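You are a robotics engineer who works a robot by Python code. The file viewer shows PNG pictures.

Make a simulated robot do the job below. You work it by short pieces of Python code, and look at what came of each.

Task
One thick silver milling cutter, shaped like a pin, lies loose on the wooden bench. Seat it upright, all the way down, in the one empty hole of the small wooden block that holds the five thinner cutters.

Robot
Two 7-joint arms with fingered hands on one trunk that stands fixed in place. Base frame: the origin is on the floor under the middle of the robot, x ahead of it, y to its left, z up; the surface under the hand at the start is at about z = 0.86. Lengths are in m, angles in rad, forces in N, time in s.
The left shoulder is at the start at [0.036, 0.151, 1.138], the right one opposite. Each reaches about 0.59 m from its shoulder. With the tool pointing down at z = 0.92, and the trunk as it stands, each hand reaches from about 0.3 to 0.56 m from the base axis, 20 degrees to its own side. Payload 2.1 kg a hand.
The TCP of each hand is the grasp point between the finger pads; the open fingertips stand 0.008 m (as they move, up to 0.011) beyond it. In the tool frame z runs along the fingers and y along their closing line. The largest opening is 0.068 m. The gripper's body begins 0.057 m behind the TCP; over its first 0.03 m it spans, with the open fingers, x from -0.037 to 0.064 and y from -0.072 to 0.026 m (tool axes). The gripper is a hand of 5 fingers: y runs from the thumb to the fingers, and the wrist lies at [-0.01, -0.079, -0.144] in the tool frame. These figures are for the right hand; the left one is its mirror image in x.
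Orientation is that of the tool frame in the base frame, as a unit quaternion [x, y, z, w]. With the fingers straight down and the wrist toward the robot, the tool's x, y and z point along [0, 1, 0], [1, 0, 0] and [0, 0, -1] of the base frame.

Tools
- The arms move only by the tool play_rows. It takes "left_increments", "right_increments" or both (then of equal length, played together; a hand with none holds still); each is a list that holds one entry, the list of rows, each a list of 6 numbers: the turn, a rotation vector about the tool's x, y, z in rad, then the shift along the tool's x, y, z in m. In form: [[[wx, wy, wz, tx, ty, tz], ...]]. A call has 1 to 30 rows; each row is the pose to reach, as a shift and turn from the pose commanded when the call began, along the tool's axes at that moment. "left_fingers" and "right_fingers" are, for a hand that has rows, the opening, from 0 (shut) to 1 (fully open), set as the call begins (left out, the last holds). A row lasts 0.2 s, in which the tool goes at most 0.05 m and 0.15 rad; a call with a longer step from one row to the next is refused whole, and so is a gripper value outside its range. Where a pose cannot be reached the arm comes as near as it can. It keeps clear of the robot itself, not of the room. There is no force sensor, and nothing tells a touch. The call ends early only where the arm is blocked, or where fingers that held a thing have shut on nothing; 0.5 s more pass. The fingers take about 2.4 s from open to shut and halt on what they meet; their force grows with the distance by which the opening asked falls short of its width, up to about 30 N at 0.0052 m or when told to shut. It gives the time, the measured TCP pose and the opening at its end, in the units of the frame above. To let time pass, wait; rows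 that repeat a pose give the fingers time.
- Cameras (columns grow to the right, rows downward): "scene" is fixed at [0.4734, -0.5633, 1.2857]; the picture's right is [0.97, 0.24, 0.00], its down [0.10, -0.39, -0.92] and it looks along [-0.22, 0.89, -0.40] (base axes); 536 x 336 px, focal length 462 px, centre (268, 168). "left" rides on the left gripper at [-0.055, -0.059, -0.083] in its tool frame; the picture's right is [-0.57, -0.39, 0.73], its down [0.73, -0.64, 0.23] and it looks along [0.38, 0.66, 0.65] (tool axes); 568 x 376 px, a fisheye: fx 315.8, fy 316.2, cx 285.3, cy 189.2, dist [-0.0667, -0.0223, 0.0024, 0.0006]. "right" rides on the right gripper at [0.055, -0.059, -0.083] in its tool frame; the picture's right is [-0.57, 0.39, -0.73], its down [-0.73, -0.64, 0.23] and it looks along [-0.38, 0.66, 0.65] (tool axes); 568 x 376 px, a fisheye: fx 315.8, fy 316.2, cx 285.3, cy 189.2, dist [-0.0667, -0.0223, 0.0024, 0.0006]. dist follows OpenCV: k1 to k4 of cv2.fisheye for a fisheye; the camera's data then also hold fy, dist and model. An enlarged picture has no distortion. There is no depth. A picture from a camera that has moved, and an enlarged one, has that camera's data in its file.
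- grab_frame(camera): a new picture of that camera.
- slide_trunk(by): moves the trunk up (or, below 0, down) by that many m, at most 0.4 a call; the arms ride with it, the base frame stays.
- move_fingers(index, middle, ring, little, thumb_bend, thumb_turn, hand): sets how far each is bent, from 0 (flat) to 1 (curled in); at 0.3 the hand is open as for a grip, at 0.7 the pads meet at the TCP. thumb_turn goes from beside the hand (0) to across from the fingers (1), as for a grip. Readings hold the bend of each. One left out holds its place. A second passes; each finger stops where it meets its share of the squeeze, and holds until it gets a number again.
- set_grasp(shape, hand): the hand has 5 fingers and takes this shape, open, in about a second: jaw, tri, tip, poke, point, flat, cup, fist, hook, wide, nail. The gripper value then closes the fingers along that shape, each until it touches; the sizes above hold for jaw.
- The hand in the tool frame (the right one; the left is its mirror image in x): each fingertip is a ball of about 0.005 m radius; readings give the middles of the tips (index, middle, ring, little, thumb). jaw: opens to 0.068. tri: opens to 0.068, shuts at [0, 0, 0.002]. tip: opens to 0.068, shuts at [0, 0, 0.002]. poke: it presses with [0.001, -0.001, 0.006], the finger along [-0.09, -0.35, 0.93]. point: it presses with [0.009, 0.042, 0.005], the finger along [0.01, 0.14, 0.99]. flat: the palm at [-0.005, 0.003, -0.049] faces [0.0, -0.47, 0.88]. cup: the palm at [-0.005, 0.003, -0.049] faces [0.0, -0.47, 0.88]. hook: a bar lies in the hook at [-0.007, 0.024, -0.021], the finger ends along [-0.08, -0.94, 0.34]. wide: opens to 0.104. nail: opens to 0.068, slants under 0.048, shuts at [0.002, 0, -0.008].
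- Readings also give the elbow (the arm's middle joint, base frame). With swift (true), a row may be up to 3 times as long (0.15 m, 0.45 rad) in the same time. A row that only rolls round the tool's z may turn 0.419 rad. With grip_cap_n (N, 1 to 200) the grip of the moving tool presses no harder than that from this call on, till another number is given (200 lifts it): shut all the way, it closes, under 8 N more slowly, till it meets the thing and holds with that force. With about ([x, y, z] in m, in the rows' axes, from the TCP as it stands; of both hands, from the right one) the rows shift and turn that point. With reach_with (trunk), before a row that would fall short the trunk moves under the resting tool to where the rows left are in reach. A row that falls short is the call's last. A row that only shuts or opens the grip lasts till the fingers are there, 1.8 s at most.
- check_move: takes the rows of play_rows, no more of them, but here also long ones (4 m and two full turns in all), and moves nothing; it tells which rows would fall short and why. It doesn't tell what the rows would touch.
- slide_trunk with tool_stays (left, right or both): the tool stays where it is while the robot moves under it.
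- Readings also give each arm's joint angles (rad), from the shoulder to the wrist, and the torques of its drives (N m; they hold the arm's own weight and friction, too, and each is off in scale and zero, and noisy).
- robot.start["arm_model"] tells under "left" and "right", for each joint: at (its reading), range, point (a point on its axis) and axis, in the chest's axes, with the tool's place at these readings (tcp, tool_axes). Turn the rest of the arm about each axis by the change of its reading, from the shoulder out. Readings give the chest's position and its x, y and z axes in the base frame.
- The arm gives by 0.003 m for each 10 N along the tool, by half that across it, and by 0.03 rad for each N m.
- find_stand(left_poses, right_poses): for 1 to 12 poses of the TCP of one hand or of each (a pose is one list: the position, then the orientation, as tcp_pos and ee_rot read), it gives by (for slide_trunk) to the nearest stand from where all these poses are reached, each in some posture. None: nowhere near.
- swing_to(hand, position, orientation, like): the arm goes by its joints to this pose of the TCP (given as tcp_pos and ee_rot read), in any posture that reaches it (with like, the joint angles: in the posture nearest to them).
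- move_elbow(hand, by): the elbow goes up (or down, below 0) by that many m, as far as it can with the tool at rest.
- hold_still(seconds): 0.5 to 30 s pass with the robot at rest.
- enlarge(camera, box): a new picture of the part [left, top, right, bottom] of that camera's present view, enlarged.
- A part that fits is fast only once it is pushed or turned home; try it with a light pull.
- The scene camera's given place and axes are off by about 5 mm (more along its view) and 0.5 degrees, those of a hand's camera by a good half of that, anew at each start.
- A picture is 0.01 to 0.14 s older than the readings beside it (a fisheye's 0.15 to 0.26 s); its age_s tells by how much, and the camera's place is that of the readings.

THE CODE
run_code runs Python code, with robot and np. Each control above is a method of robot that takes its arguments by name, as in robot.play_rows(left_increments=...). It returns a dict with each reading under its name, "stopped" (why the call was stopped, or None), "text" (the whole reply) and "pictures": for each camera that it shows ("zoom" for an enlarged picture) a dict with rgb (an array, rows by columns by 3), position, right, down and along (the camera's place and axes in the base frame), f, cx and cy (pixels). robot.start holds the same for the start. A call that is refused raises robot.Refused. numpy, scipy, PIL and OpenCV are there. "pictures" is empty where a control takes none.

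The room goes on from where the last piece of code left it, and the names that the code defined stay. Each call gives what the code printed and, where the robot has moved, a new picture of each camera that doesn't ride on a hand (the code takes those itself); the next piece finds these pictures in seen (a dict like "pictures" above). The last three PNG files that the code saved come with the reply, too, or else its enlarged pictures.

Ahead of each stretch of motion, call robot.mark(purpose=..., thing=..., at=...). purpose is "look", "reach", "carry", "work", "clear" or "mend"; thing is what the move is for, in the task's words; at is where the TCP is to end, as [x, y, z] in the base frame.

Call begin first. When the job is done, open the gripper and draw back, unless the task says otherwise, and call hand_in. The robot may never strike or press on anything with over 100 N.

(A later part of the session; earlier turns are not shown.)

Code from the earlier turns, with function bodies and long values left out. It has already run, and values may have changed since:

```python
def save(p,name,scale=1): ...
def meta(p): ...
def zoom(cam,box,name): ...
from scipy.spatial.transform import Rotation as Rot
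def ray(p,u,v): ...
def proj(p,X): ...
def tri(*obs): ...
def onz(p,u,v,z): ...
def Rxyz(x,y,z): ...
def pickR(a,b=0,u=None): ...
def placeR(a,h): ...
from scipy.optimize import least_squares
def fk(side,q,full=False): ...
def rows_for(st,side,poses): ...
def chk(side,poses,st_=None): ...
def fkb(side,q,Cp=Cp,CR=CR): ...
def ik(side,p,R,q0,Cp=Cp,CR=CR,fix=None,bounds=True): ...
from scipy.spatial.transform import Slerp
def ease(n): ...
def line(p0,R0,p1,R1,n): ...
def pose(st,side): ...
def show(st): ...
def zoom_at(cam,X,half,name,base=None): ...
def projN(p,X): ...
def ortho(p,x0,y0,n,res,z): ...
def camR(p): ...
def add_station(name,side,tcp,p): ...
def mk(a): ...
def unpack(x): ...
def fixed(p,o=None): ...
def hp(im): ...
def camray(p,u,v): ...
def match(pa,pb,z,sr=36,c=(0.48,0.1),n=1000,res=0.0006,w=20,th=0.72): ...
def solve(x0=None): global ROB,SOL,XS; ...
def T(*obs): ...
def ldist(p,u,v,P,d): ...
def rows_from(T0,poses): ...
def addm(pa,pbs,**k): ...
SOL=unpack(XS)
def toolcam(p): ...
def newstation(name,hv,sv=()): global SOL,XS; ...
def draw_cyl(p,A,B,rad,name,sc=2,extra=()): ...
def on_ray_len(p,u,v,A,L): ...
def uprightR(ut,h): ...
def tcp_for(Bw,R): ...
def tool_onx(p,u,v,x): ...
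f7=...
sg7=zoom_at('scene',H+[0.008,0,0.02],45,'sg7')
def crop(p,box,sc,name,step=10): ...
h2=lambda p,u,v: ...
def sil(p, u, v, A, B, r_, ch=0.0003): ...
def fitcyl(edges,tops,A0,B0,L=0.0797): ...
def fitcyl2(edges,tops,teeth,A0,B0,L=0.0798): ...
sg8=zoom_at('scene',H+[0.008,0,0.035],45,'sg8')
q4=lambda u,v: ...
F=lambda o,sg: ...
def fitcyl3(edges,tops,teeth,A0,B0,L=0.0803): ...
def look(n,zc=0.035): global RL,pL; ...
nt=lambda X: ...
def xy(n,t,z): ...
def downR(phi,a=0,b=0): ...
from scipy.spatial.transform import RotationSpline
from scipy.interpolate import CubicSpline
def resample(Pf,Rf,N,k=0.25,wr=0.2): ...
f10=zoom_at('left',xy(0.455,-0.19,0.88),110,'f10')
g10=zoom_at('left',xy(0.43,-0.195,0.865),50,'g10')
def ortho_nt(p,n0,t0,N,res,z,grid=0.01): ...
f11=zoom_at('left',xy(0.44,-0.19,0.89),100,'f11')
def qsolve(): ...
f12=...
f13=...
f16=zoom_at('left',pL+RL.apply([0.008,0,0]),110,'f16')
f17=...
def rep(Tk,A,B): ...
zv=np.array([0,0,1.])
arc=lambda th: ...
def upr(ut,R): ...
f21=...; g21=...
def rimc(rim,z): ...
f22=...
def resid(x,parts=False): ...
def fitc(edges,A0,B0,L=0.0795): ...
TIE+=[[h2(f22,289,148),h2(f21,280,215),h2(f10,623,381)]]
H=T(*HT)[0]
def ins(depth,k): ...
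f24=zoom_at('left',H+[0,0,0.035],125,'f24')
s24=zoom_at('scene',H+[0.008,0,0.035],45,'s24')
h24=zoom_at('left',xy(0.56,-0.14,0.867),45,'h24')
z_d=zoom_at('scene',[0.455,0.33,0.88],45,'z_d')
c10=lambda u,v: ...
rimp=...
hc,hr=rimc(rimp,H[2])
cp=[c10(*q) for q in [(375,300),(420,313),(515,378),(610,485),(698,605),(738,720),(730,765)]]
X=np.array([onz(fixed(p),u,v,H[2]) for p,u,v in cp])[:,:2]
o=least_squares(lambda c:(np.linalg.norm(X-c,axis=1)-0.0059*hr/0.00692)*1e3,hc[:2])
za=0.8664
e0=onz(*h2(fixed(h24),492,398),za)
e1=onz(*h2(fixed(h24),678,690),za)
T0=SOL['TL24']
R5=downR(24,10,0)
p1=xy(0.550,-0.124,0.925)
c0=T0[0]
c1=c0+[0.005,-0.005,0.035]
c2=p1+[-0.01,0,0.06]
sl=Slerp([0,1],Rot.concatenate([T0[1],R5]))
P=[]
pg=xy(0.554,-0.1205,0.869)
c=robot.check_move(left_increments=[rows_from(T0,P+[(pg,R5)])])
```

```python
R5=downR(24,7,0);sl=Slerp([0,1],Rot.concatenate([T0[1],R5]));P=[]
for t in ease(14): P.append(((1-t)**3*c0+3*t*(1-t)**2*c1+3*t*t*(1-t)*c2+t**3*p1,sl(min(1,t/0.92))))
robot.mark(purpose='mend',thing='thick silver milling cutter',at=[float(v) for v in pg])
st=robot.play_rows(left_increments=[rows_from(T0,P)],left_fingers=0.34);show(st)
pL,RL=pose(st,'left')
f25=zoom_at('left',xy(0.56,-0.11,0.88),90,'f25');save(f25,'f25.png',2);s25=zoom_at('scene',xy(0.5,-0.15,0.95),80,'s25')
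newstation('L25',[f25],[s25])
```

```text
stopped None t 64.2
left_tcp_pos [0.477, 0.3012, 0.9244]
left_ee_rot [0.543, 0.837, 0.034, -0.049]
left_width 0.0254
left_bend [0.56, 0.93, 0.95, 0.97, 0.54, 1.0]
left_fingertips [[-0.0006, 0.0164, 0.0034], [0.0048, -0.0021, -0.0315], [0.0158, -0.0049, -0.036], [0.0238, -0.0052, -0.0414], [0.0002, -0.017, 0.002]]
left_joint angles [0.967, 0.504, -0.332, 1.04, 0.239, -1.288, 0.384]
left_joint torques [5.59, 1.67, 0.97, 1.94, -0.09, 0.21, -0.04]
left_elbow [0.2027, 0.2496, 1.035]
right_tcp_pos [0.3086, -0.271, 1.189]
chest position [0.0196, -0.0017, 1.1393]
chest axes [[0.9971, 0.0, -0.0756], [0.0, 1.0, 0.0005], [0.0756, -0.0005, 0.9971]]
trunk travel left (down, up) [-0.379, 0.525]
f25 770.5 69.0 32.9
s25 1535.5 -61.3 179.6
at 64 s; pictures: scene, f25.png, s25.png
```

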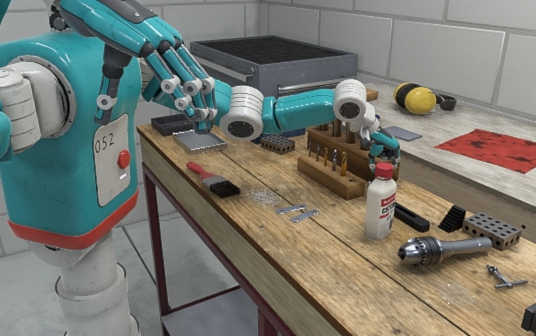

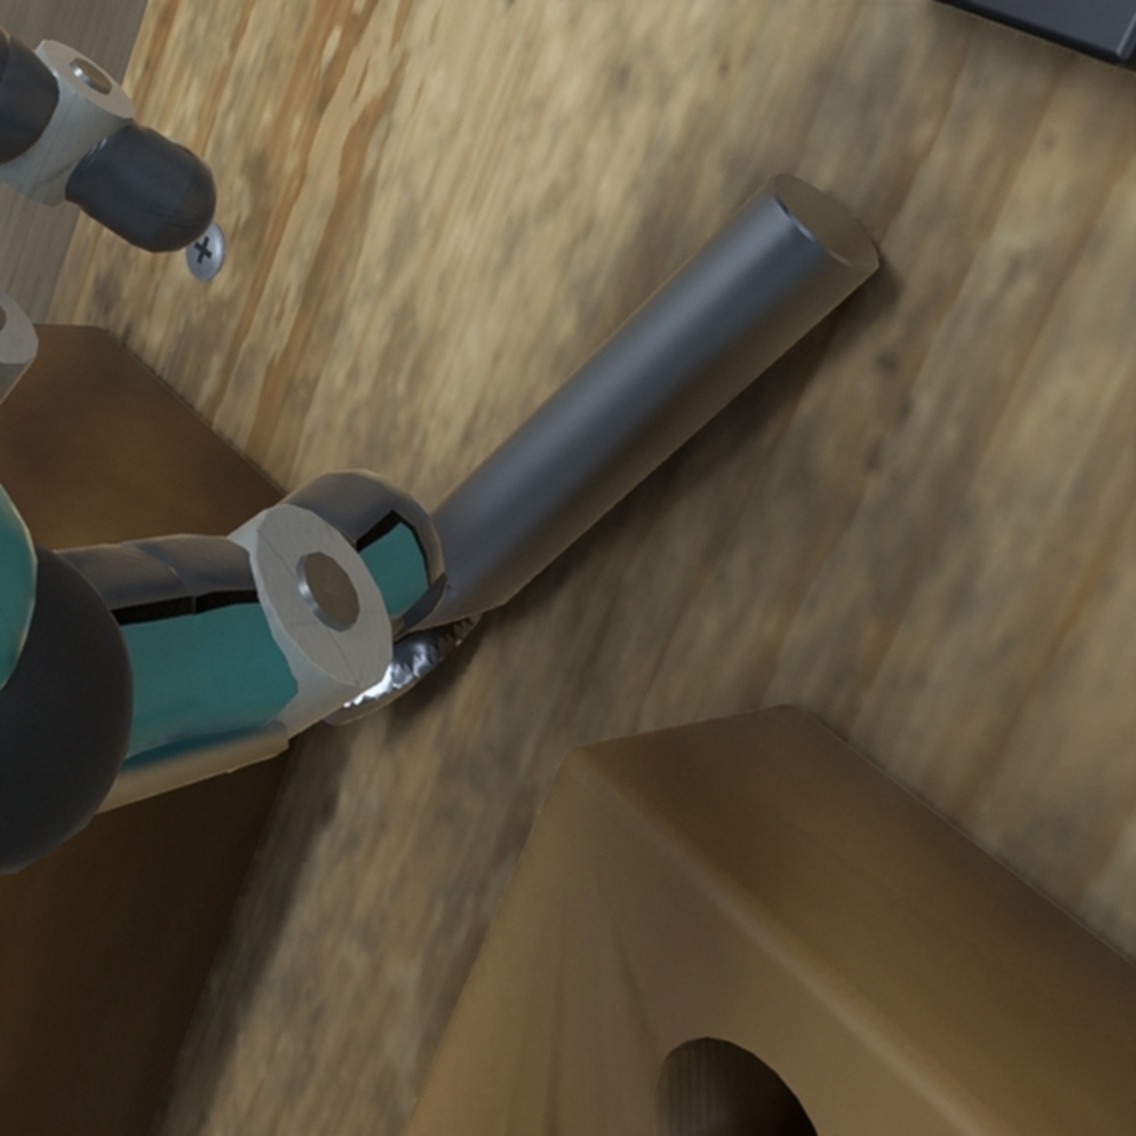

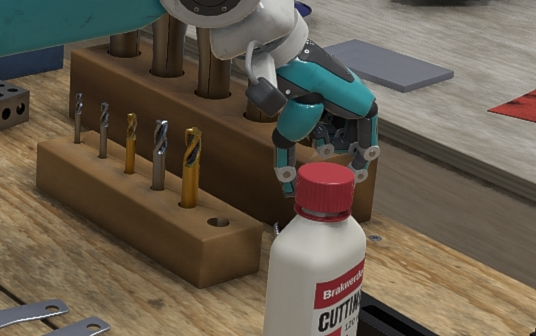

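```python
addm(f25,[f21,g21,f10,g10,h24,f7],sr=20,c=(0.49,0.31),n=700,res=0.00025,w=24);qsolve();T25=SOL['TL25']
e0=onz(*h2(fixed(f25),826,223),za);e1=onz(*h2(fixed(f25),470,558),za);uc=(e1-e0)/np.linalg.norm(e1-e0);pc=np.array([-uc[1],uc[0],0]);td=np.degrees(np.arctan2(uc[1],uc[0]))
print(nt(e0),nt(e1),td,T(h2(f25,826,223),h2(h24,492,398)))
R5=downR(td-90+3,7,0);PIN=np.array([-0.0005,-0.0004,0.0025]);Gp=e0+0.026*uc;Gp[2]=0.8672;G5=Gp-R5.apply(PIN)
print('thumb dip',nt(G5+R5.apply([0,-0.021,-0.01])),'knuckle',nt(G5+R5.apply([0.033,0.012,-0.035])))
sl=Slerp([0,1],Rot.concatenate([T25[1],R5]));P=[]
for t in (0.15,0.4,0.65,0.85,0.96,1.0,1.0):
    k=min(1,t/0.5);P.append((T25[0]+(G5-T25[0])*np.array([k,k,t]),sl(k)))
rows=rows_from(T25,P);c=robot.check_move(left_increments=[rows]);print(c['text'][:60])
if c['text'].startswith('every'):
    st=robot.play_rows(left_increments=[rows]);show(st)
    pL,RL=pose(st,'left')
    f26=zoom_at('left',pL,105,'f26');save(f26,'f26.png',2);newstation('L26',[f26])
    addm(f26,[f25,f21,g10,h24],sr=20,c=(0.49,0.29),n=700,res=0.00025,w=24);qsolve();T26=SOL['TL26']
    for tp in ([-0.001,0.0164,0.003],[0.0002,-0.017,0.002]):
        X=T26[0]+T26[1].apply(tp);print((X-e0)@uc,(X-e0)@pc,X[2]-SOL['z'])
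```

```text
24 17 72 36 4 47 z 0.8605363329846599 last [-0.0003 -0.0008  0.0024  0.002   0.0002  0.0017]
[ 0.5438 -0.1424  0.8664] [ 0.5657 -0.0929  0.8664] 111.08406468698324 (array([0.4852, 0.2839, 0.8663]), [0.0, 0.0])
thumb dip [ 0.5347 -0.1122  0.8797] knuckle [ 0.5761 -0.0963  0.9085]
every row is in reach
left fingertips at the last pose, as n
stopped None t 65.9
left_tcp_pos [0.4752, 0.3111, 0.8665]
left_ee_rot [0.544, 0.837, 0.032, -0.052]
left_width 0.0261
left_bend [0.55, 0.93, 0.95, 0.97, 0.54, 1.0]
left_fingertips [[-0.0006, 0.0164, 0.0034], [0.0048, -0.0021, -0.0315], [0.0158, -0.0049, -0.036], [0.0238, -0.0052, -0.0414], [0.0002, -0.017, 0.002]]
left_joint angles [0.925, 0.463, -0.339, 0.819, 0.218, -1.047, 0.375]
left_joint torques [5.24, 1.68, 0.56, 0.75, -0.03, -0.13, -0.07]
left_elbow [0.2012, 0.2413, 1.0239]
right_tcp_pos [0.3088, -0.2734, 1.1897]
chest position [0.0193, -0.0021, 1.1393]
chest axes [[0.9972, 0.0, -0.0754], [0.0, 1.0, 0.0008], [0.0754, -0.0008, 0.9972]]
trunk travel left (down, up) [-0.379, 0.525]
f26 705.5 221.1 108.7
16 11 12 5 z 0.8605076517542215 last [ 0.0003 -0.0014  0.0021 -0.0001  0.0002  0.0003]
0.027868072971298 -0.01670264397749298 0.004912173138171827
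0.027247279459536283 0.016704866468927916 0.006158311648945425
at 66 s; pictures: scene, f26.png
```

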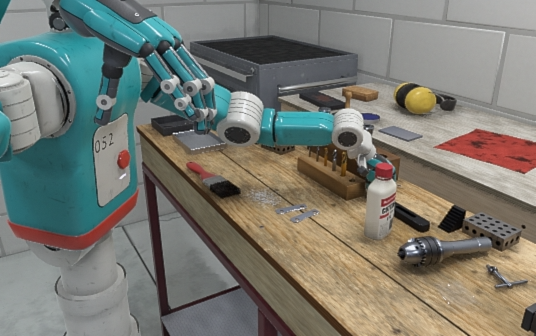

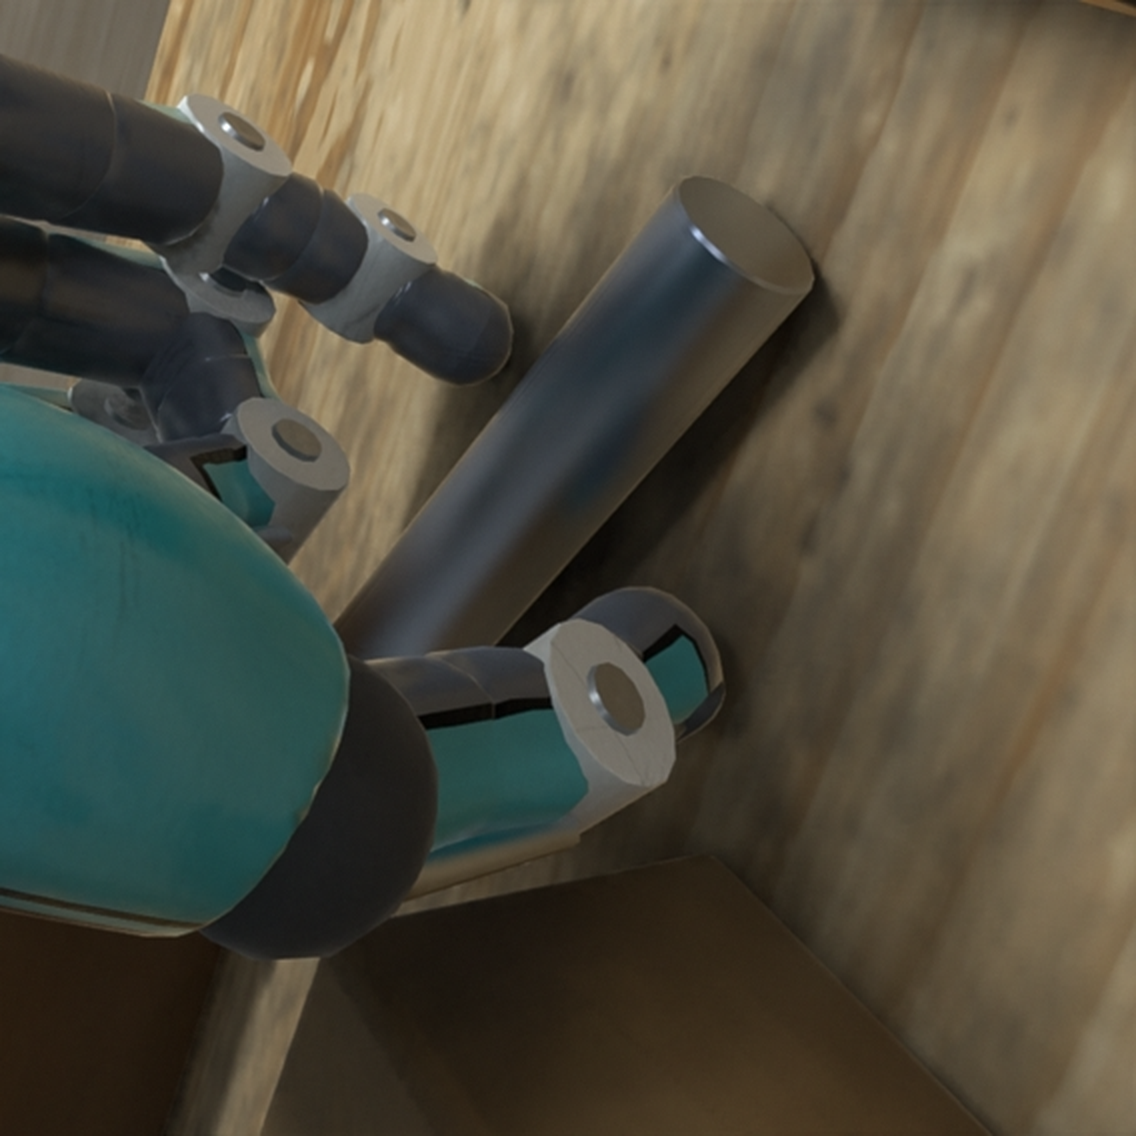

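```python
Tg=(T26[0]+[0,0,0.0008],T26[1])
st=robot.play_rows(left_increments=[rows_from(T26,[Tg]*7)],left_fingers=0.0,grip_cap_n=5);print(st['left_width'],st['left_fingertips'],st['left_joint torques'])
ft=np.array(st['left_fingertips'])
if 0.014<np.linalg.norm(ft[0]-ft[4])<0.02:
    P=[(Tg[0]-uc*b+[0,0,z],Tg[1]) for b,z in ((0.001,0.004),(0.004,0.012),(0.007,0.022),(0.009,0.033),(0.01,0.042))]
    st=robot.play_rows(left_increments=[rows_from(Tg,P)]);show(st)
pL,RL=pose(st,'left')
f27=zoom_at('left',pL+RL.apply([0.006,0,0]),110,'f27');save(f27,'f27.png',2);s27=zoom_at('scene',xy(0.53,-0.13,0.92),60,'s27');newstation('L27',[f27],[s27])
```

```text
0.0085 [[-0.0012, 0.0074, 0.0043], [0.0047, -0.0024, -0.0362], [0.0156, -0.0051, -0.0417], [0.0243, -0.004, -0.0453], [-0.0005, -0.0109, 0.0021]] [5.76, 2.22, 0.89, 1.94, -0.05, 0.1, -0.03]
stopped None t 70.3
left_tcp_pos [0.4796, 0.3021, 0.9114]
left_ee_rot [0.544, 0.837, 0.031, -0.054]
left_width 0.0084
left_bend [0.67, 1.0, 1.0, 1.0, 0.63, 1.0]
left_fingertips [[-0.0012, 0.0074, 0.0043], [0.0048, -0.0012, -0.0388], [0.0159, -0.0035, -0.0414], [0.0243, -0.004, -0.0453], [-0.001, -0.0108, 0.0018]]
left_joint angles [0.963, 0.482, -0.33, 0.976, 0.223, -1.234, 0.377]
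left_joint torques [6.85, 1.61, 0.92, 1.63, -0.09, 0.25, -0.07]
left_elbow [0.2045, 0.2456, 1.033]
right_tcp_pos [0.309, -0.273, 1.1898]
chest position [0.0197, -0.0017, 1.1392]
chest axes [[0.9971, 0.0, -0.0757], [0.0, 1.0, 0.0004], [0.0757, -0.0004, 0.9971]]
trunk travel left (down, up) [-0.379, 0.525]
f27 658.4 269.8 100.0
s27 2040.7 -187.4 150.3
at 70 s; pictures: scene, f27.png, s27.png
```

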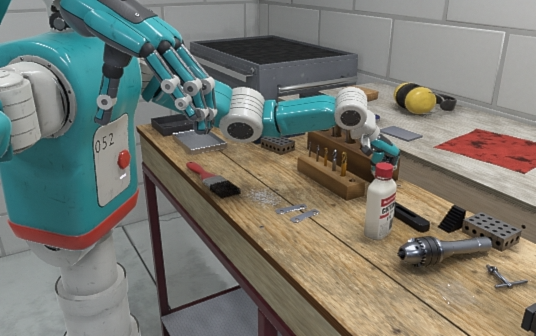

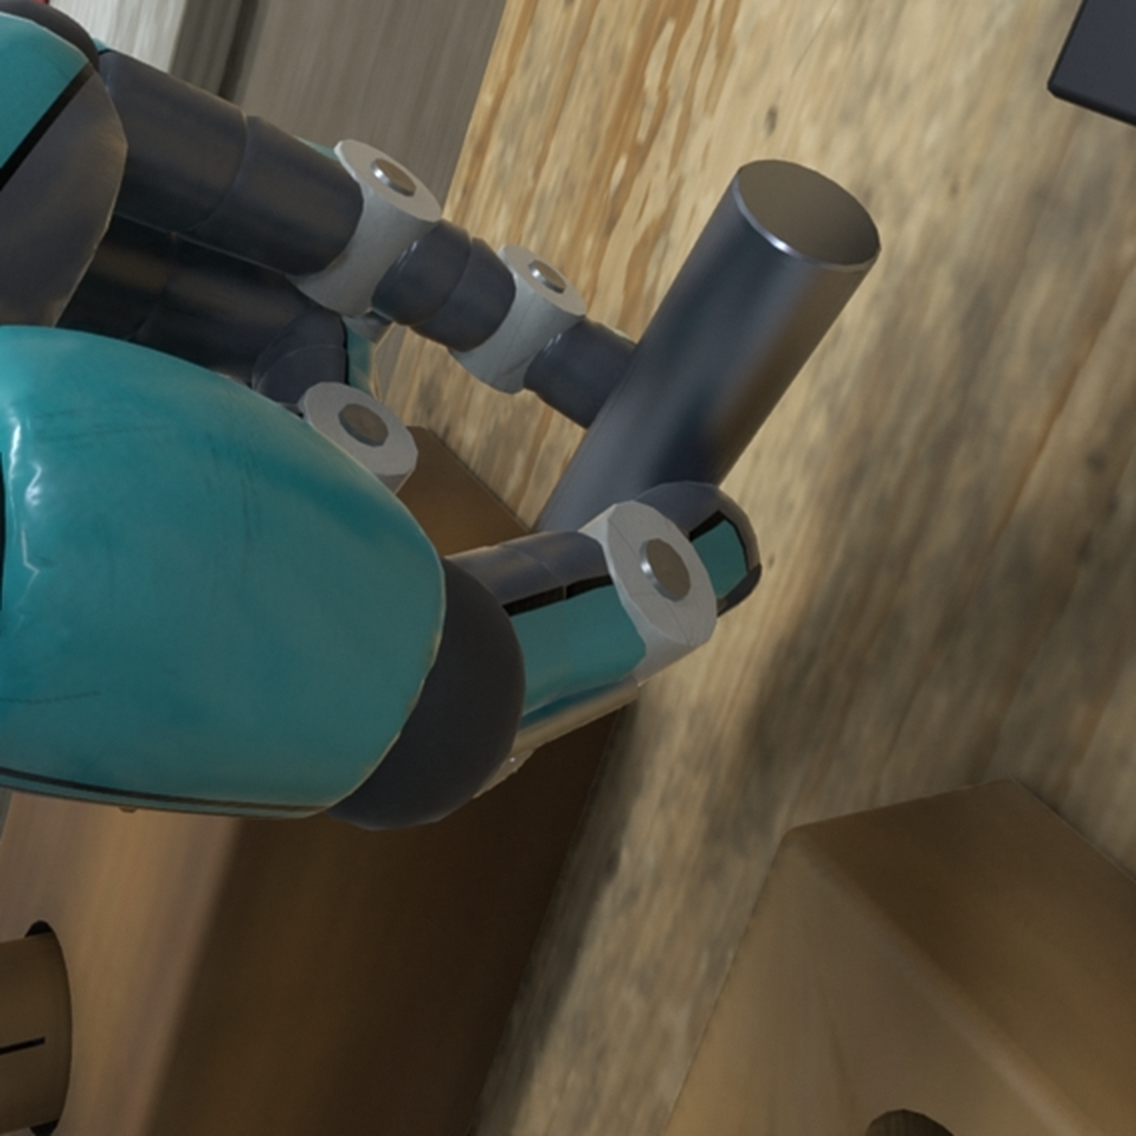

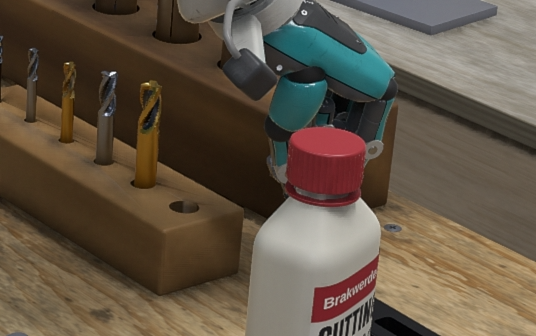

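```python
TC=toolcam(f27);ft=np.array(st['left_fingertips']);pin=(ft[0]+ft[4])/2
ed=[(*h2(TC,u,v),0.00015) for u,v in [(735,180),(640,345),(537,525),(872,272),(722,480),(770,160),(830,178),(875,225),(490,790)]]
A,B,rr=fitc(ed,pin+[0.05,0,0.018],pin+[-0.025,0,-0.008]);At,Bt=A,B;ut=(A-B)/np.linalg.norm(A-B);d=pin-B;print(A,B,ut,d@ut,d-ut*(d@ut),'droop',np.degrees(np.arcsin(-RL.apply(ut)[2])))
T0=(Tg[0]-uc*0.01+[0,0,0.042],Tg[1]);print(nt(T0[0]+T0[1].apply(At)))
R6=downR(-30,7,0)
ts=[0,0.3,0.65,1]
Ps=CubicSpline(ts,[T0[0],xy(0.522,-0.139,0.917),xy(0.455,-0.146,0.912),xy(0.414,-0.153,0.888)],bc_type='natural')
Rs=RotationSpline(ts,Rot.concatenate([T0[1],downR(-13,7),downR(-29,7),R6]))
P=resample(Ps,Rs,13,0.5)
for p,R in P: print(nt(p+R.apply(At)),nt(p+R.apply(Bt)),nt(p+R.apply([-0.055,-0.059,-0.083])),nt(p+R.apply([0.005,0.027,-0.022])))
print(robot.check_move(left_increments=[rows_from(T0,P)])['text'][:60])
```

```text
[ 0.  -0.  -0.5  0.8 -0.8  0.3  0.3 -0.6  0.1  0.1 -0.3]
[0.047  0.0014 0.0192] [-0.0285 -0.0036 -0.0055] [0.9487 0.0632 0.3098] 0.028737722611204275 [ 0.0001  0.0001 -0.0004] droop 10.96090343697535
[ 0.57   -0.0812  0.8981]
[ 0.5709 -0.0838  0.8987] [ 0.5339 -0.1525  0.914 ] [ 0.4688 -0.1621  0.9879] [ 0.5748 -0.1369  0.9344]
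[ 0.5718 -0.0875  0.8996] [ 0.5292 -0.1529  0.9149] [ 0.4636 -0.157   0.9887] [ 0.5713 -0.1407  0.9353]
[ 0.5725 -0.0922  0.9005] [ 0.5237 -0.1531  0.9158] [ 0.4579 -0.1506  0.9897] [ 0.5667 -0.1451  0.9363]
[ 0.5726 -0.0979  0.9015] [ 0.5172 -0.1529  0.9168] [ 0.4521 -0.143   0.9906] [ 0.5608 -0.1498  0.9373]
[ 0.5711 -0.1044  0.9025] [ 0.5095 -0.1524  0.9178] [ 0.446  -0.1348  0.9916] [ 0.5532 -0.1545  0.9383]
[ 0.5669 -0.1115  0.9034] [ 0.4999 -0.1516  0.9187] [ 0.439  -0.1263  0.9924] [ 0.543  -0.1591  0.9392]
[ 0.5581 -0.1187  0.904 ] [ 0.4869 -0.1507  0.9193] [ 0.4294 -0.1185  0.993 ] [ 0.5288 -0.1632  0.9398]
[ 0.5434 -0.1251  0.9039] [ 0.4694 -0.15    0.9192] [ 0.4153 -0.1122  0.9929] [ 0.5099 -0.1665  0.9397]
[ 0.5242 -0.1301  0.9025] [ 0.4486 -0.1498  0.9178] [ 0.3973 -0.1084  0.9915] [ 0.4879 -0.169   0.9383]
[ 0.5036 -0.1337  0.899 ] [ 0.4273 -0.1504  0.9142] [ 0.3776 -0.1071  0.988 ] [ 0.4658 -0.1712  0.9347]
[ 0.4851 -0.1367  0.8921] [ 0.4086 -0.1523  0.9073] [ 0.3596 -0.1082  0.9811] [ 0.4468 -0.1736  0.9278]
[ 0.4712 -0.1394  0.8829] [ 0.3947 -0.1548  0.8982] [ 0.3457 -0.1107  0.9719] [ 0.4328 -0.1763  0.9187]
[ 0.4617 -0.1417  0.8747] [ 0.3851 -0.157   0.89  ] [ 0.3362 -0.1128  0.9637] [ 0.4232 -0.1785  0.9104]
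every row is in reach
left fingertips at the last pose, as n
at 70 s; pictures: scene
```

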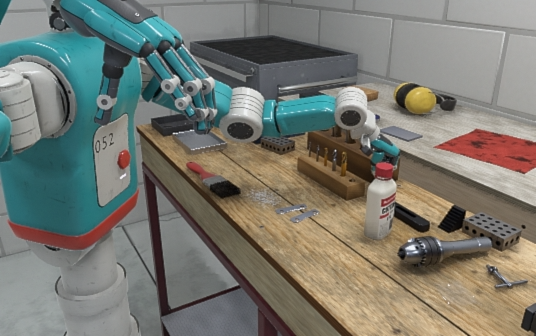

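```python
R6=downR(-30,13,0)
ts=[0,0.25,0.54,0.82,1]
Ps=CubicSpline(ts,[T0[0],xy(0.522,-0.139,0.917),xy(0.455,-0.146,0.912),xy(0.415,-0.153,0.888),xy(0.411,-0.154,0.8697)],bc_type='natural')
Rs=RotationSpline(ts,Rot.concatenate([T0[1],downR(-13,7),downR(-29,8),downR(-30,12),R6]))
P=resample(Ps,Rs,16,0.75)
st=robot.play_rows(left_increments=[rows_from(T0,P)]);print(st['stopped'],st['left_tcp_pos'],st['left_width'])
if st['stopped'] is None: st=robot.play_rows(left_increments=[[[0]*6]],left_fingers=0.34)
show(st);pL,RL=pose(st,'left')
f28=zoom_at('left',pL+RL.apply([0.004,0,0]),115,'f28');s28=zoom_at('scene',xy(0.425,-0.15,0.875),45,'s28');save(s28,'s28.png',2);save(f28,'f28.png',2)
newstation('L28',[f28],[s28])
```

```text
None [0.3987, 0.1823, 0.8676] 0.0085
stopped None t 75.4
left_tcp_pos [0.3982, 0.1829, 0.868]
left_ee_rot [0.861, 0.496, 0.099, -0.056]
left_width 0.0243
left_bend [0.6, 0.94, 0.96, 0.97, 0.57, 1.0]
left_fingertips [[-0.0014, 0.0137, 0.0014], [0.0061, -0.0028, -0.0322], [0.0159, -0.004, -0.0382], [0.0232, -0.0043, -0.0409], [0.0011, -0.0149, 0.0009]]
left_joint angles [0.457, 0.635, -0.403, 1.735, 0.6, -1.154, -0.154]
left_joint torques [3.33, 1.96, 1.0, 0.89, 0.08, 0.16, -0.07]
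left_elbow [0.1293, 0.2727, 0.9787]
right_tcp_pos [0.3086, -0.2733, 1.1897]
chest position [0.0191, 0.0004, 1.1396]
chest axes [[0.9972, 0.0001, -0.0746], [0.0, 1.0, 0.0007], [0.0746, -0.0007, 0.9972]]
trunk travel left (down, up) [-0.379, 0.525]
f28 615.0 261.7 100.8
s28 2748.9 -119.1 -82.1
at 75 s; pictures: scene, s28.png, f28.png
```

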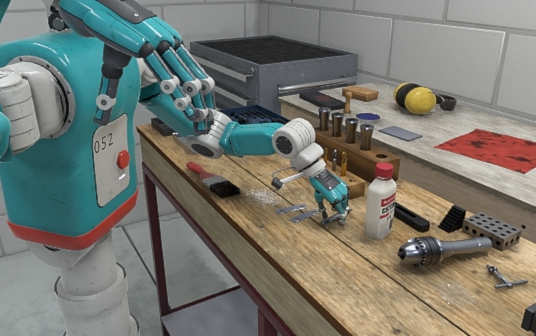

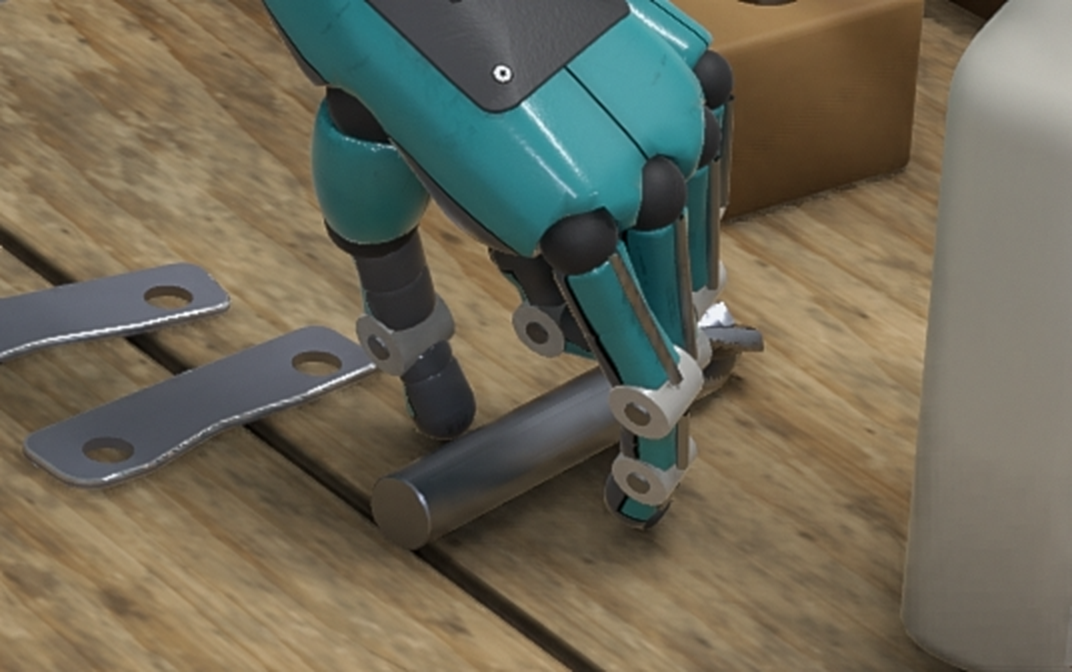

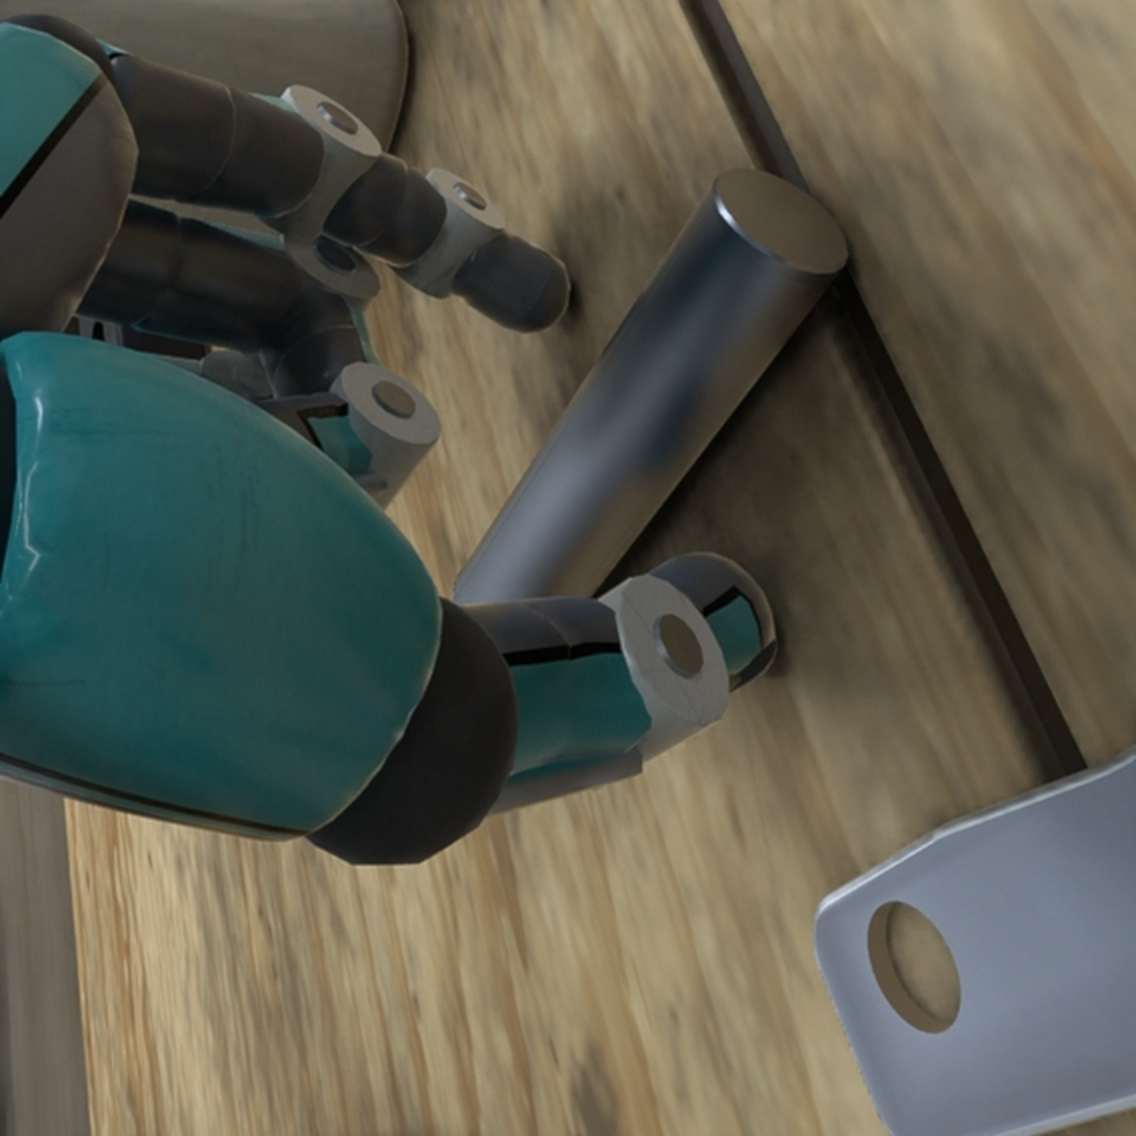

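```python
addm(f28,[f11,f12,f16,f17,f13],sr=20,c=(0.41,0.19),n=700,res=0.00025,w=24);TIE+=[[h2(f28,780,221),h2(s28,401,512)]];qsolve();T28=SOL['TL28']
Bc=T(*TIE[-1])[0]
edges=[F(h2(s28,u,v),0.0002) for u,v in [(395,475),(600,366),(418,547),(618,439),(371,505)]]+[F(h2(f28,u,v),0.00015) for u,v in [(713,185),(456,583),(843,265),(596,593),(745,168),(810,192)]]
A,B,rr=fitc(edges,Bc+0.0795*np.array([0.54,0.84,0]),Bc);print(A,B,Bc)
uc=(A-B)*[1,1,0];uc/=np.linalg.norm(uc);pc=np.array([-uc[1],uc[0],0]);td=np.degrees(np.arctan2(uc[1],uc[0]));print(td)
R7=downR(td-90+3,7,0);Gp=A-0.014*uc;Gp[2]=0.8670;G7_=Gp-R7.apply(PIN)
P=line(*T28,G7_,R7,6);P=[(p+[0,0,0.002*np.sin(np.pi*(i+1)/6)],R) for i,(p,R) in enumerate(P)];P+=[P[-1]]
rows=rows_from(T28,P);c=robot.check_move(left_increments=[rows]);print(c['text'][:30])
if c['text'].startswith('every'):
    robot.mark(purpose='mend',thing='thick silver milling cutter',at=[float(v) for v in G7_])
    st=robot.play_rows(left_increments=[rows]);show(st)
    pL,RL=pose(st,'left')
    f29=zoom_at('left',pL+RL.apply([-0.01,0,0]),110,'f29');s29=zoom_at('scene',xy(0.425,-0.15,0.875),45,'s29')
    newstation('L29',[f29],[s29])
    addm(f29,[f11,f12,f16,f17,f13,f28],sr=20,c=(0.42,0.21),n=700,res=0.00025,w=24);qsolve();T29=SOL['TL29'];print(T29[0])
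    for tp in ([-0.001,0.0164,0.003],[0.0002,-0.017,0.002]):
        X=T29[0]+T29[1].apply(tp);print((X-A)@uc,(X-A)@pc,X[2]-SOL['z'])
    draw_cyl(fixed(f29),A,B,rr,'f29.png',1);draw_cyl(fixed(s29),A,B,rr,'s29.png',2)
```

```text
11 6 4 9 1 z 0.8604702748692539 last [-0.0003 -0.001   0.0004  0.0016  0.0001  0.0002]
[-1.4 -0.9 -1.4 -1.  -0.3  0.7  0.9  0.3  1.1 -0.6  0.7  0.  -0.5]
[0.4231 0.2259 0.866 ] [0.3807 0.1587 0.8659] [0.3809 0.1593 0.8661]
57.763286904667865
every row is in reach
left fin
stopped None t 77.6
left_tcp_pos [0.4162, 0.2156, 0.8691]
left_ee_rot [0.863, 0.502, 0.051, -0.03]
left_width 0.0216
left_bend [0.56, 0.93, 0.95, 0.96, 0.58, 1.0]
left_fingertips [[-0.0001, 0.0157, 0.0023], [0.0064, -0.0015, -0.0309], [0.0159, -0.0045, -0.0366], [0.0232, -0.0043, -0.0409], [-0.0002, -0.0171, 0.0022]]
left_joint angles [0.559, 0.66, -0.351, 1.496, 0.836, -1.119, -0.332]
left_joint torques [4.88, 2.08, 1.49, 1.27, 0.08, 0.19, -0.06]
left_elbow [0.1381, 0.2795, 0.9943]
right_tcp_pos [0.309, -0.273, 1.1897]
chest position [0.0212, -0.0, 1.1387]
chest axes [[0.9972, 0.0, -0.0753], [0.0, 1.0, 0.0004], [0.0753, -0.0004, 0.9972]]
trunk travel left (down, up) [-0.379, 0.525]
f29 674.8 186.1 158.8
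s29 2748.9 -119.1 -82.1
7 22 5 7 4 9 z 0.8604037709758426 last [-0.0006 -0.0013  0.0012 -0.0001 -0.0005  0.0029]
[0.4156 0.2143 0.8703]
-0.013657824151238566 -0.016244358438919113 0.0067750888765027995
-0.014203347203028011 0.017168327095646453 0.00791300362207914
at 78 s; pictures: scene, f29.png, s29.png
```

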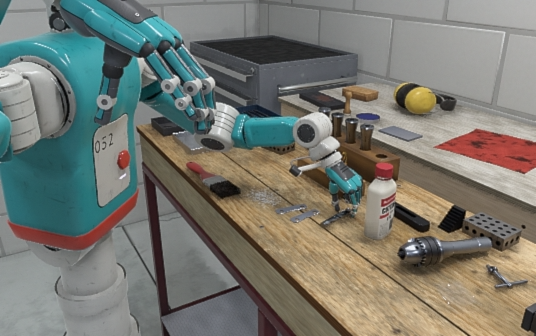

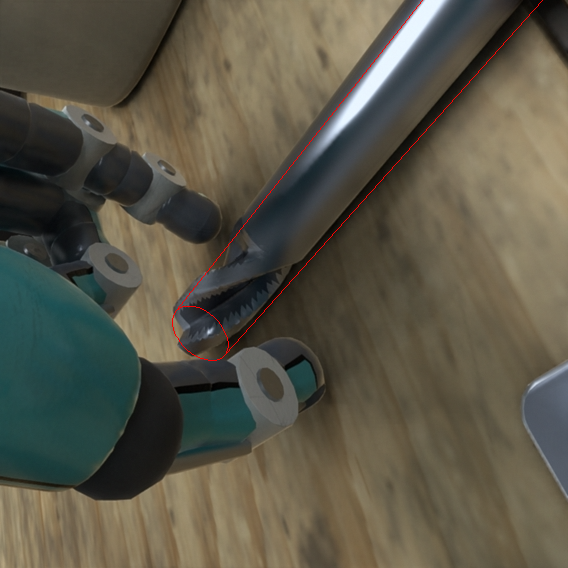

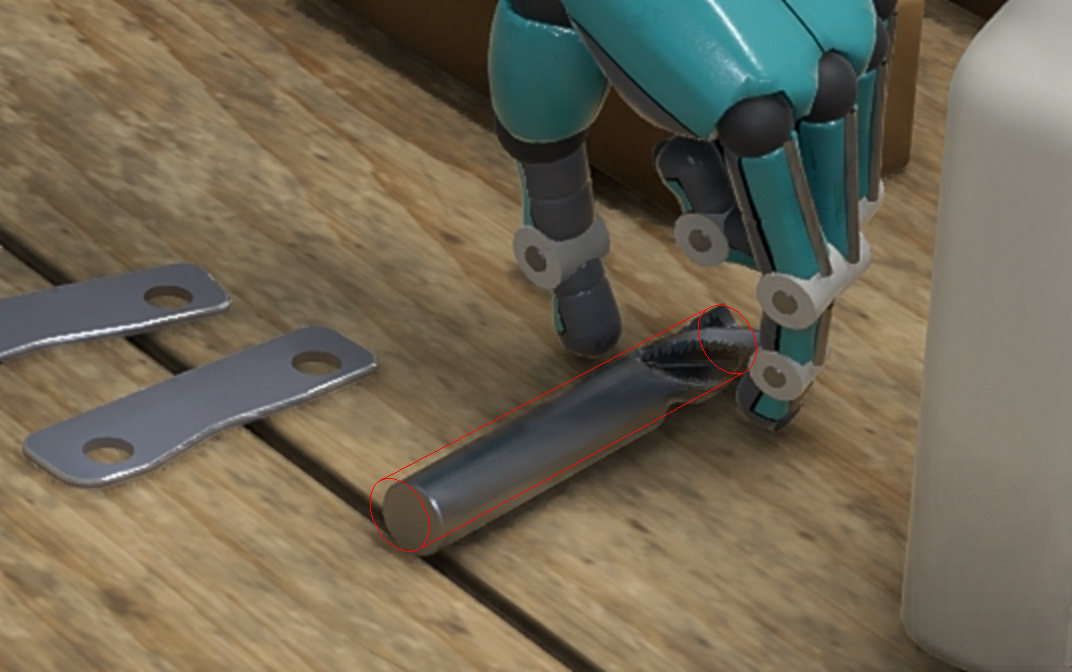

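```python
Tg=(T29[0]-0.0015*pc+[0,0,-0.0009],T29[1])
st=robot.play_rows(left_increments=[rows_from(T29,[Tg]*7)],left_fingers=0.0,grip_cap_n=5);print(st['left_width'],st['left_fingertips'],st['left_joint torques'],st['left_tcp_pos'])
ft=np.array(st['left_fingertips'])
if 0.014<np.linalg.norm(ft[0]-ft[4])<0.02:
    P=[(Tg[0]-uc*b+[0,0,z],Tg[1]) for b,z in ((0.0003,0.003),(0.0012,0.008),(0.0027,0.014),(0.0045,0.019))]
    st=robot.play_rows(left_increments=[rows_from(Tg,P)]);show(st)
pL,RL=pose(st,'left')
f30=zoom_at('left',pL+RL.apply([-0.01,0,0]),110,'f30');s30=zoom_at('scene',xy(0.425,-0.15,0.88),45,'s30');save(s30,'s30.png',2);save(f30,'f30.png',2);newstation('L30',[f30],[s30])
```

```text
0.0 [[-0.0002, 0.0074, 0.0037], [0.0055, -0.0014, -0.0355], [0.0161, -0.0032, -0.0398], [0.0242, -0.0044, -0.0439], [0.0011, -0.0091, 0.0023]] [4.33, 2.03, 1.31, 1.11, 0.0, 0.03, -0.04] [0.418, 0.2149, 0.8688]
stopped None t 80.4
left_tcp_pos [0.4168, 0.2107, 0.888]
left_ee_rot [0.863, 0.502, 0.052, -0.029]
left_width 0.0
left_bend [0.61, 1.0, 1.0, 1.0, 0.7, 1.0]
left_fingertips [[0.0001, 0.0086, 0.004], [0.0064, -0.0019, -0.0382], [0.0156, -0.0044, -0.0409], [0.0242, -0.0041, -0.0457], [0.0011, -0.0091, 0.0023]]
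left_joint angles [0.585, 0.67, -0.349, 1.557, 0.833, -1.183, -0.284]
left_joint torques [5.13, 2.45, 1.71, 1.55, 0.05, 0.18, -0.01]
left_elbow [0.1437, 0.2787, 0.9955]
right_tcp_pos [0.3089, -0.2729, 1.1898]
chest position [0.0213, 0.0001, 1.1387]
chest axes [[0.9972, 0.0, -0.0754], [0.0, 1.0, 0.0004], [0.0754, -0.0004, 0.9972]]
trunk travel left (down, up) [-0.379, 0.525]
f30 678.0 191.9 161.7
s30 2720.9 -115.2 -64.8
at 80 s; pictures: scene, s30.png, f30.png
```

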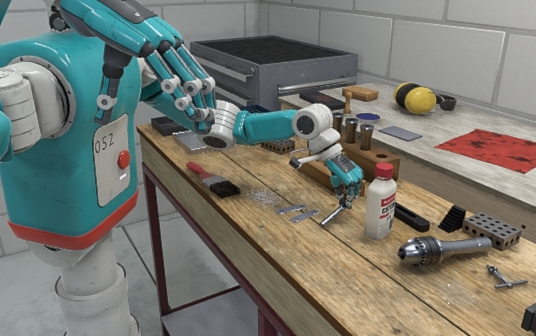

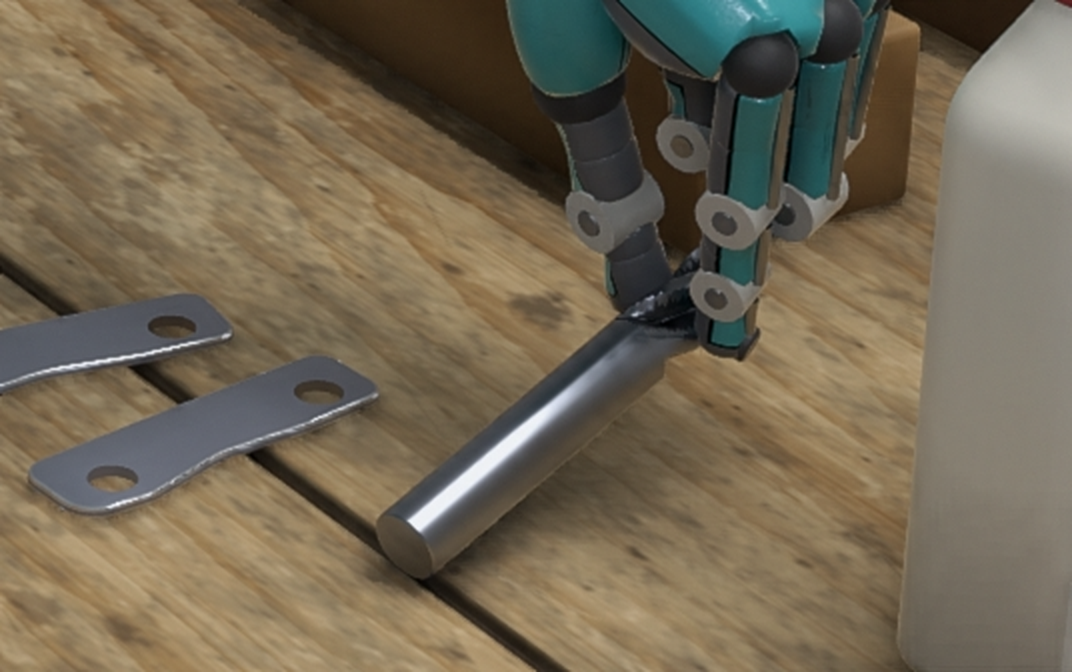

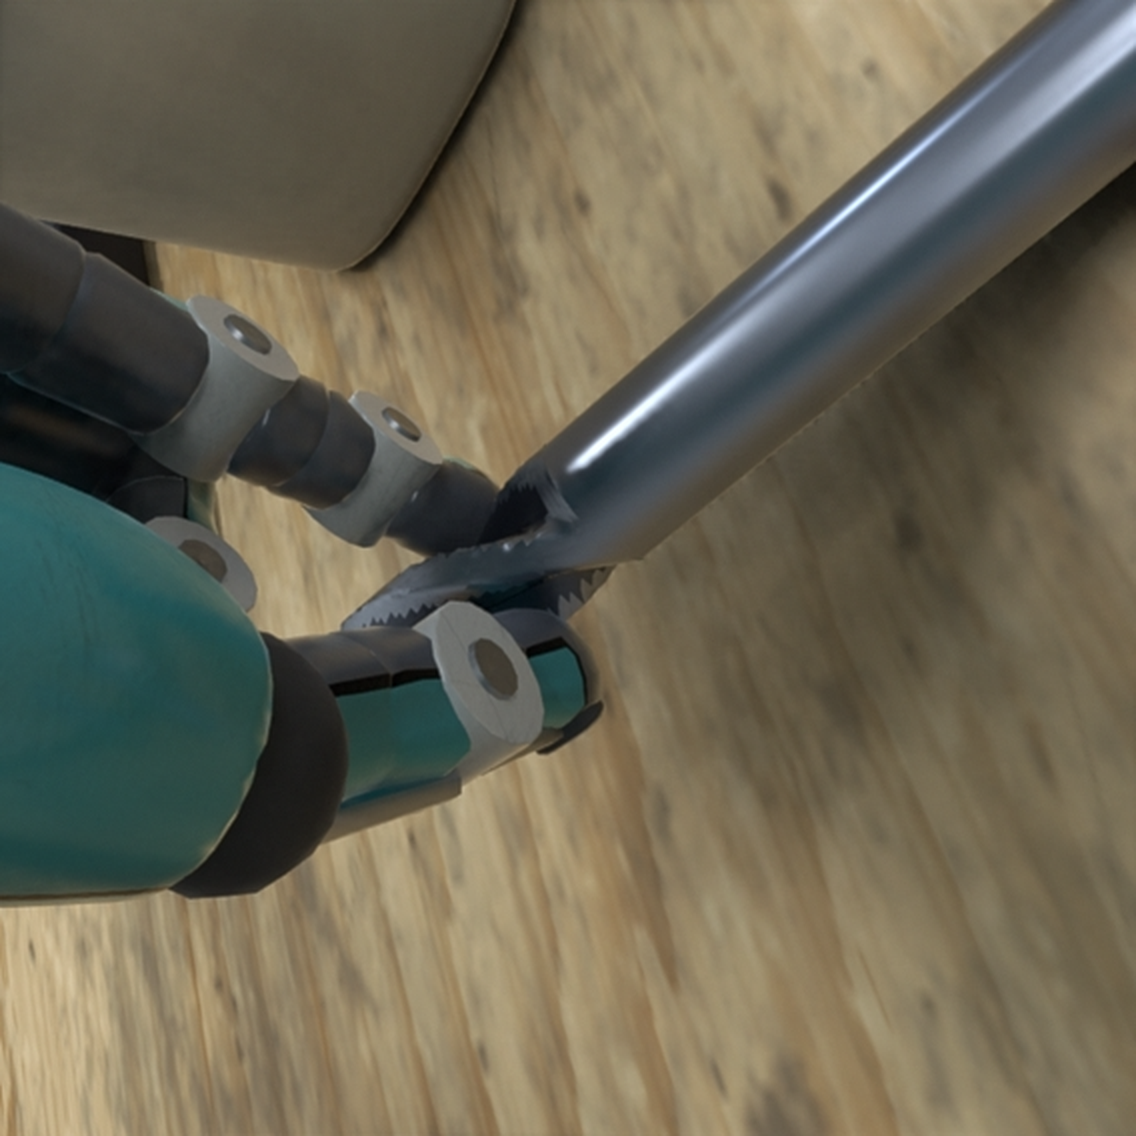

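```python
addm(f30,[f11,f12,f16,f17,f29,f28],sr=20,c=(0.42,0.2),n=700,res=0.00025,w=24)
TIE+=[[h2(f30,249,334),h2(s30,724,222)],[h2(f30,402,425),h2(s30,716,298)],[h2(f30,493,668),h2(s30,588,222)]]
qsolve();T30=SOL['TL30']
print([ (T30[1].inv().apply(T(*t)[0]-T30[0]),T(*t)[1]) for t in TIE[-3:]])
edges=[F(h2(s30,u,v),0.0002) for u,v in [(383,514),(615,320),(432,574),(662,377),(375,530),(400,568)]]+[F(h2(f30,u,v),0.00015) for u,v in [(1055,0),(530,459),(1136,162),(645,558)]]
A,B,rr=fitc(edges,A+[0,-0.003,0.022],B)
rep(T30,A,B);draw_cyl(fixed(f30),A,B,rr,'d1.png',1)
```

```text
11 34 9 24 31 13 z 0.8604443059914457 last [ 0.0001 -0.     -0.0012  0.0006  0.004   0.0031]
[(array([-0.0086,  0.0134, -0.0223]), [0.0003, 0.0003]), (array([-0.006 ,  0.0101, -0.0059]), [0.0003, 0.0003]), (array([-0.0055, -0.0146, -0.0103]), [0.0002, 0.0002])]
[-0.7 -1.  -0.3 -0.8  0.5 -0.4  0.8  0.5  0.8  0.5  0.   0.4]
A [0.4233 0.222  0.8861] B [0.3815 0.1574 0.8661] tool [0.0128 0.     0.0022] [-0.0658 -0.0046  0.0131] [ 0.989   0.0578 -0.1365]
 from tip 0.0123 [-0.0005  0.0093  0.0001] 0.0093
 from tip 0.0121 [ 0.0003 -0.0084 -0.0016] 0.0086
at 80 s; pictures: d1.png
```

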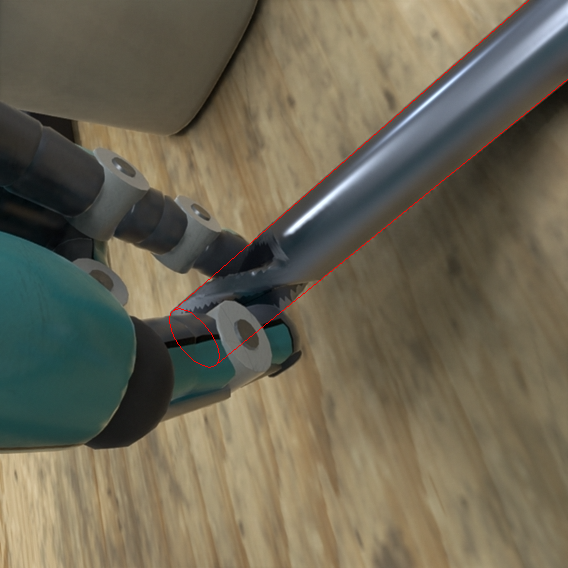

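```python
uc=(A-B)*[1,1,0];uc/=np.linalg.norm(uc);th0=np.arcsin((A-B)[2]/0.0795)
PIN=np.array([0.0005,-0.0005,0.0032]);pin0=T30[0]+T30[1].apply(PIN)
arc=lambda th:0.0675*(np.cos(th)*uc+np.sin(th)*zv)+0.0065*(-np.sin(th)*uc+np.cos(th)*zv)
R4=downR(td-90+3,-18,2);sl=Slerp([0,1],Rot.concatenate([T30[1],R4]));P=[]
for t in ease(11):
    th=th0+(np.radians(60)-th0)*t;R=sl(min(t,1));P.append((pin0+arc(th)-arc(th0)+zv*(0.001*t+0.012*t**4)-R.apply(PIN),R))
rows=rows_from(T30,P);c=robot.check_move(left_increments=[rows]);print(c['text'][:30])
if c['text'].startswith('every'):
    robot.mark(purpose='carry',thing='thick silver milling cutter',at=[0.42,0.30,0.942])
    st=robot.play_rows(left_increments=[rows]);show(st)
    pL,RL=pose(st,'left')
    f31=zoom_at('left',pL+[0,0,-0.02]-0.015*uc,105,'f31');s31=zoom_at('scene',pL+[0.0,0,-0.03],48,'s31');save(s31,'s31.png',2);save(f31,'f31.png',2)
    newstation('L31',[f31],[s31])
```

```text
every row is in reach
left fin
stopped None t 82.9
left_tcp_pos [0.3983, 0.1807, 0.9397]
left_ee_rot [0.852, 0.499, -0.125, 0.095]
left_width 0.0
left_bend [0.62, 1.0, 1.0, 1.0, 0.7, 1.0]
left_fingertips [[0.0001, 0.0078, 0.0044], [0.0064, -0.0019, -0.0382], [0.017, -0.0045, -0.042], [0.0242, -0.0041, -0.0457], [0.0004, -0.009, 0.0031]]
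left_joint angles [0.667, 0.661, -0.211, 1.525, 1.21, -1.41, -0.19]
left_joint torques [5.47, 1.9, 1.64, 1.29, 0.28, 0.14, 0.0]
left_elbow [0.1552, 0.2809, 1.0078]
right_tcp_pos [0.3089, -0.2729, 1.1898]
chest position [0.0213, 0.0001, 1.1387]
chest axes [[0.9972, 0.0, -0.0754], [0.0, 1.0, 0.0003], [0.0754, -0.0003, 0.9972]]
trunk travel left (down, up) [-0.379, 0.525]
f31 647.3 77.0 117.1
s31 2577.1 -72.6 11.7
at 83 s; pictures: scene, s31.png, f31.png
```

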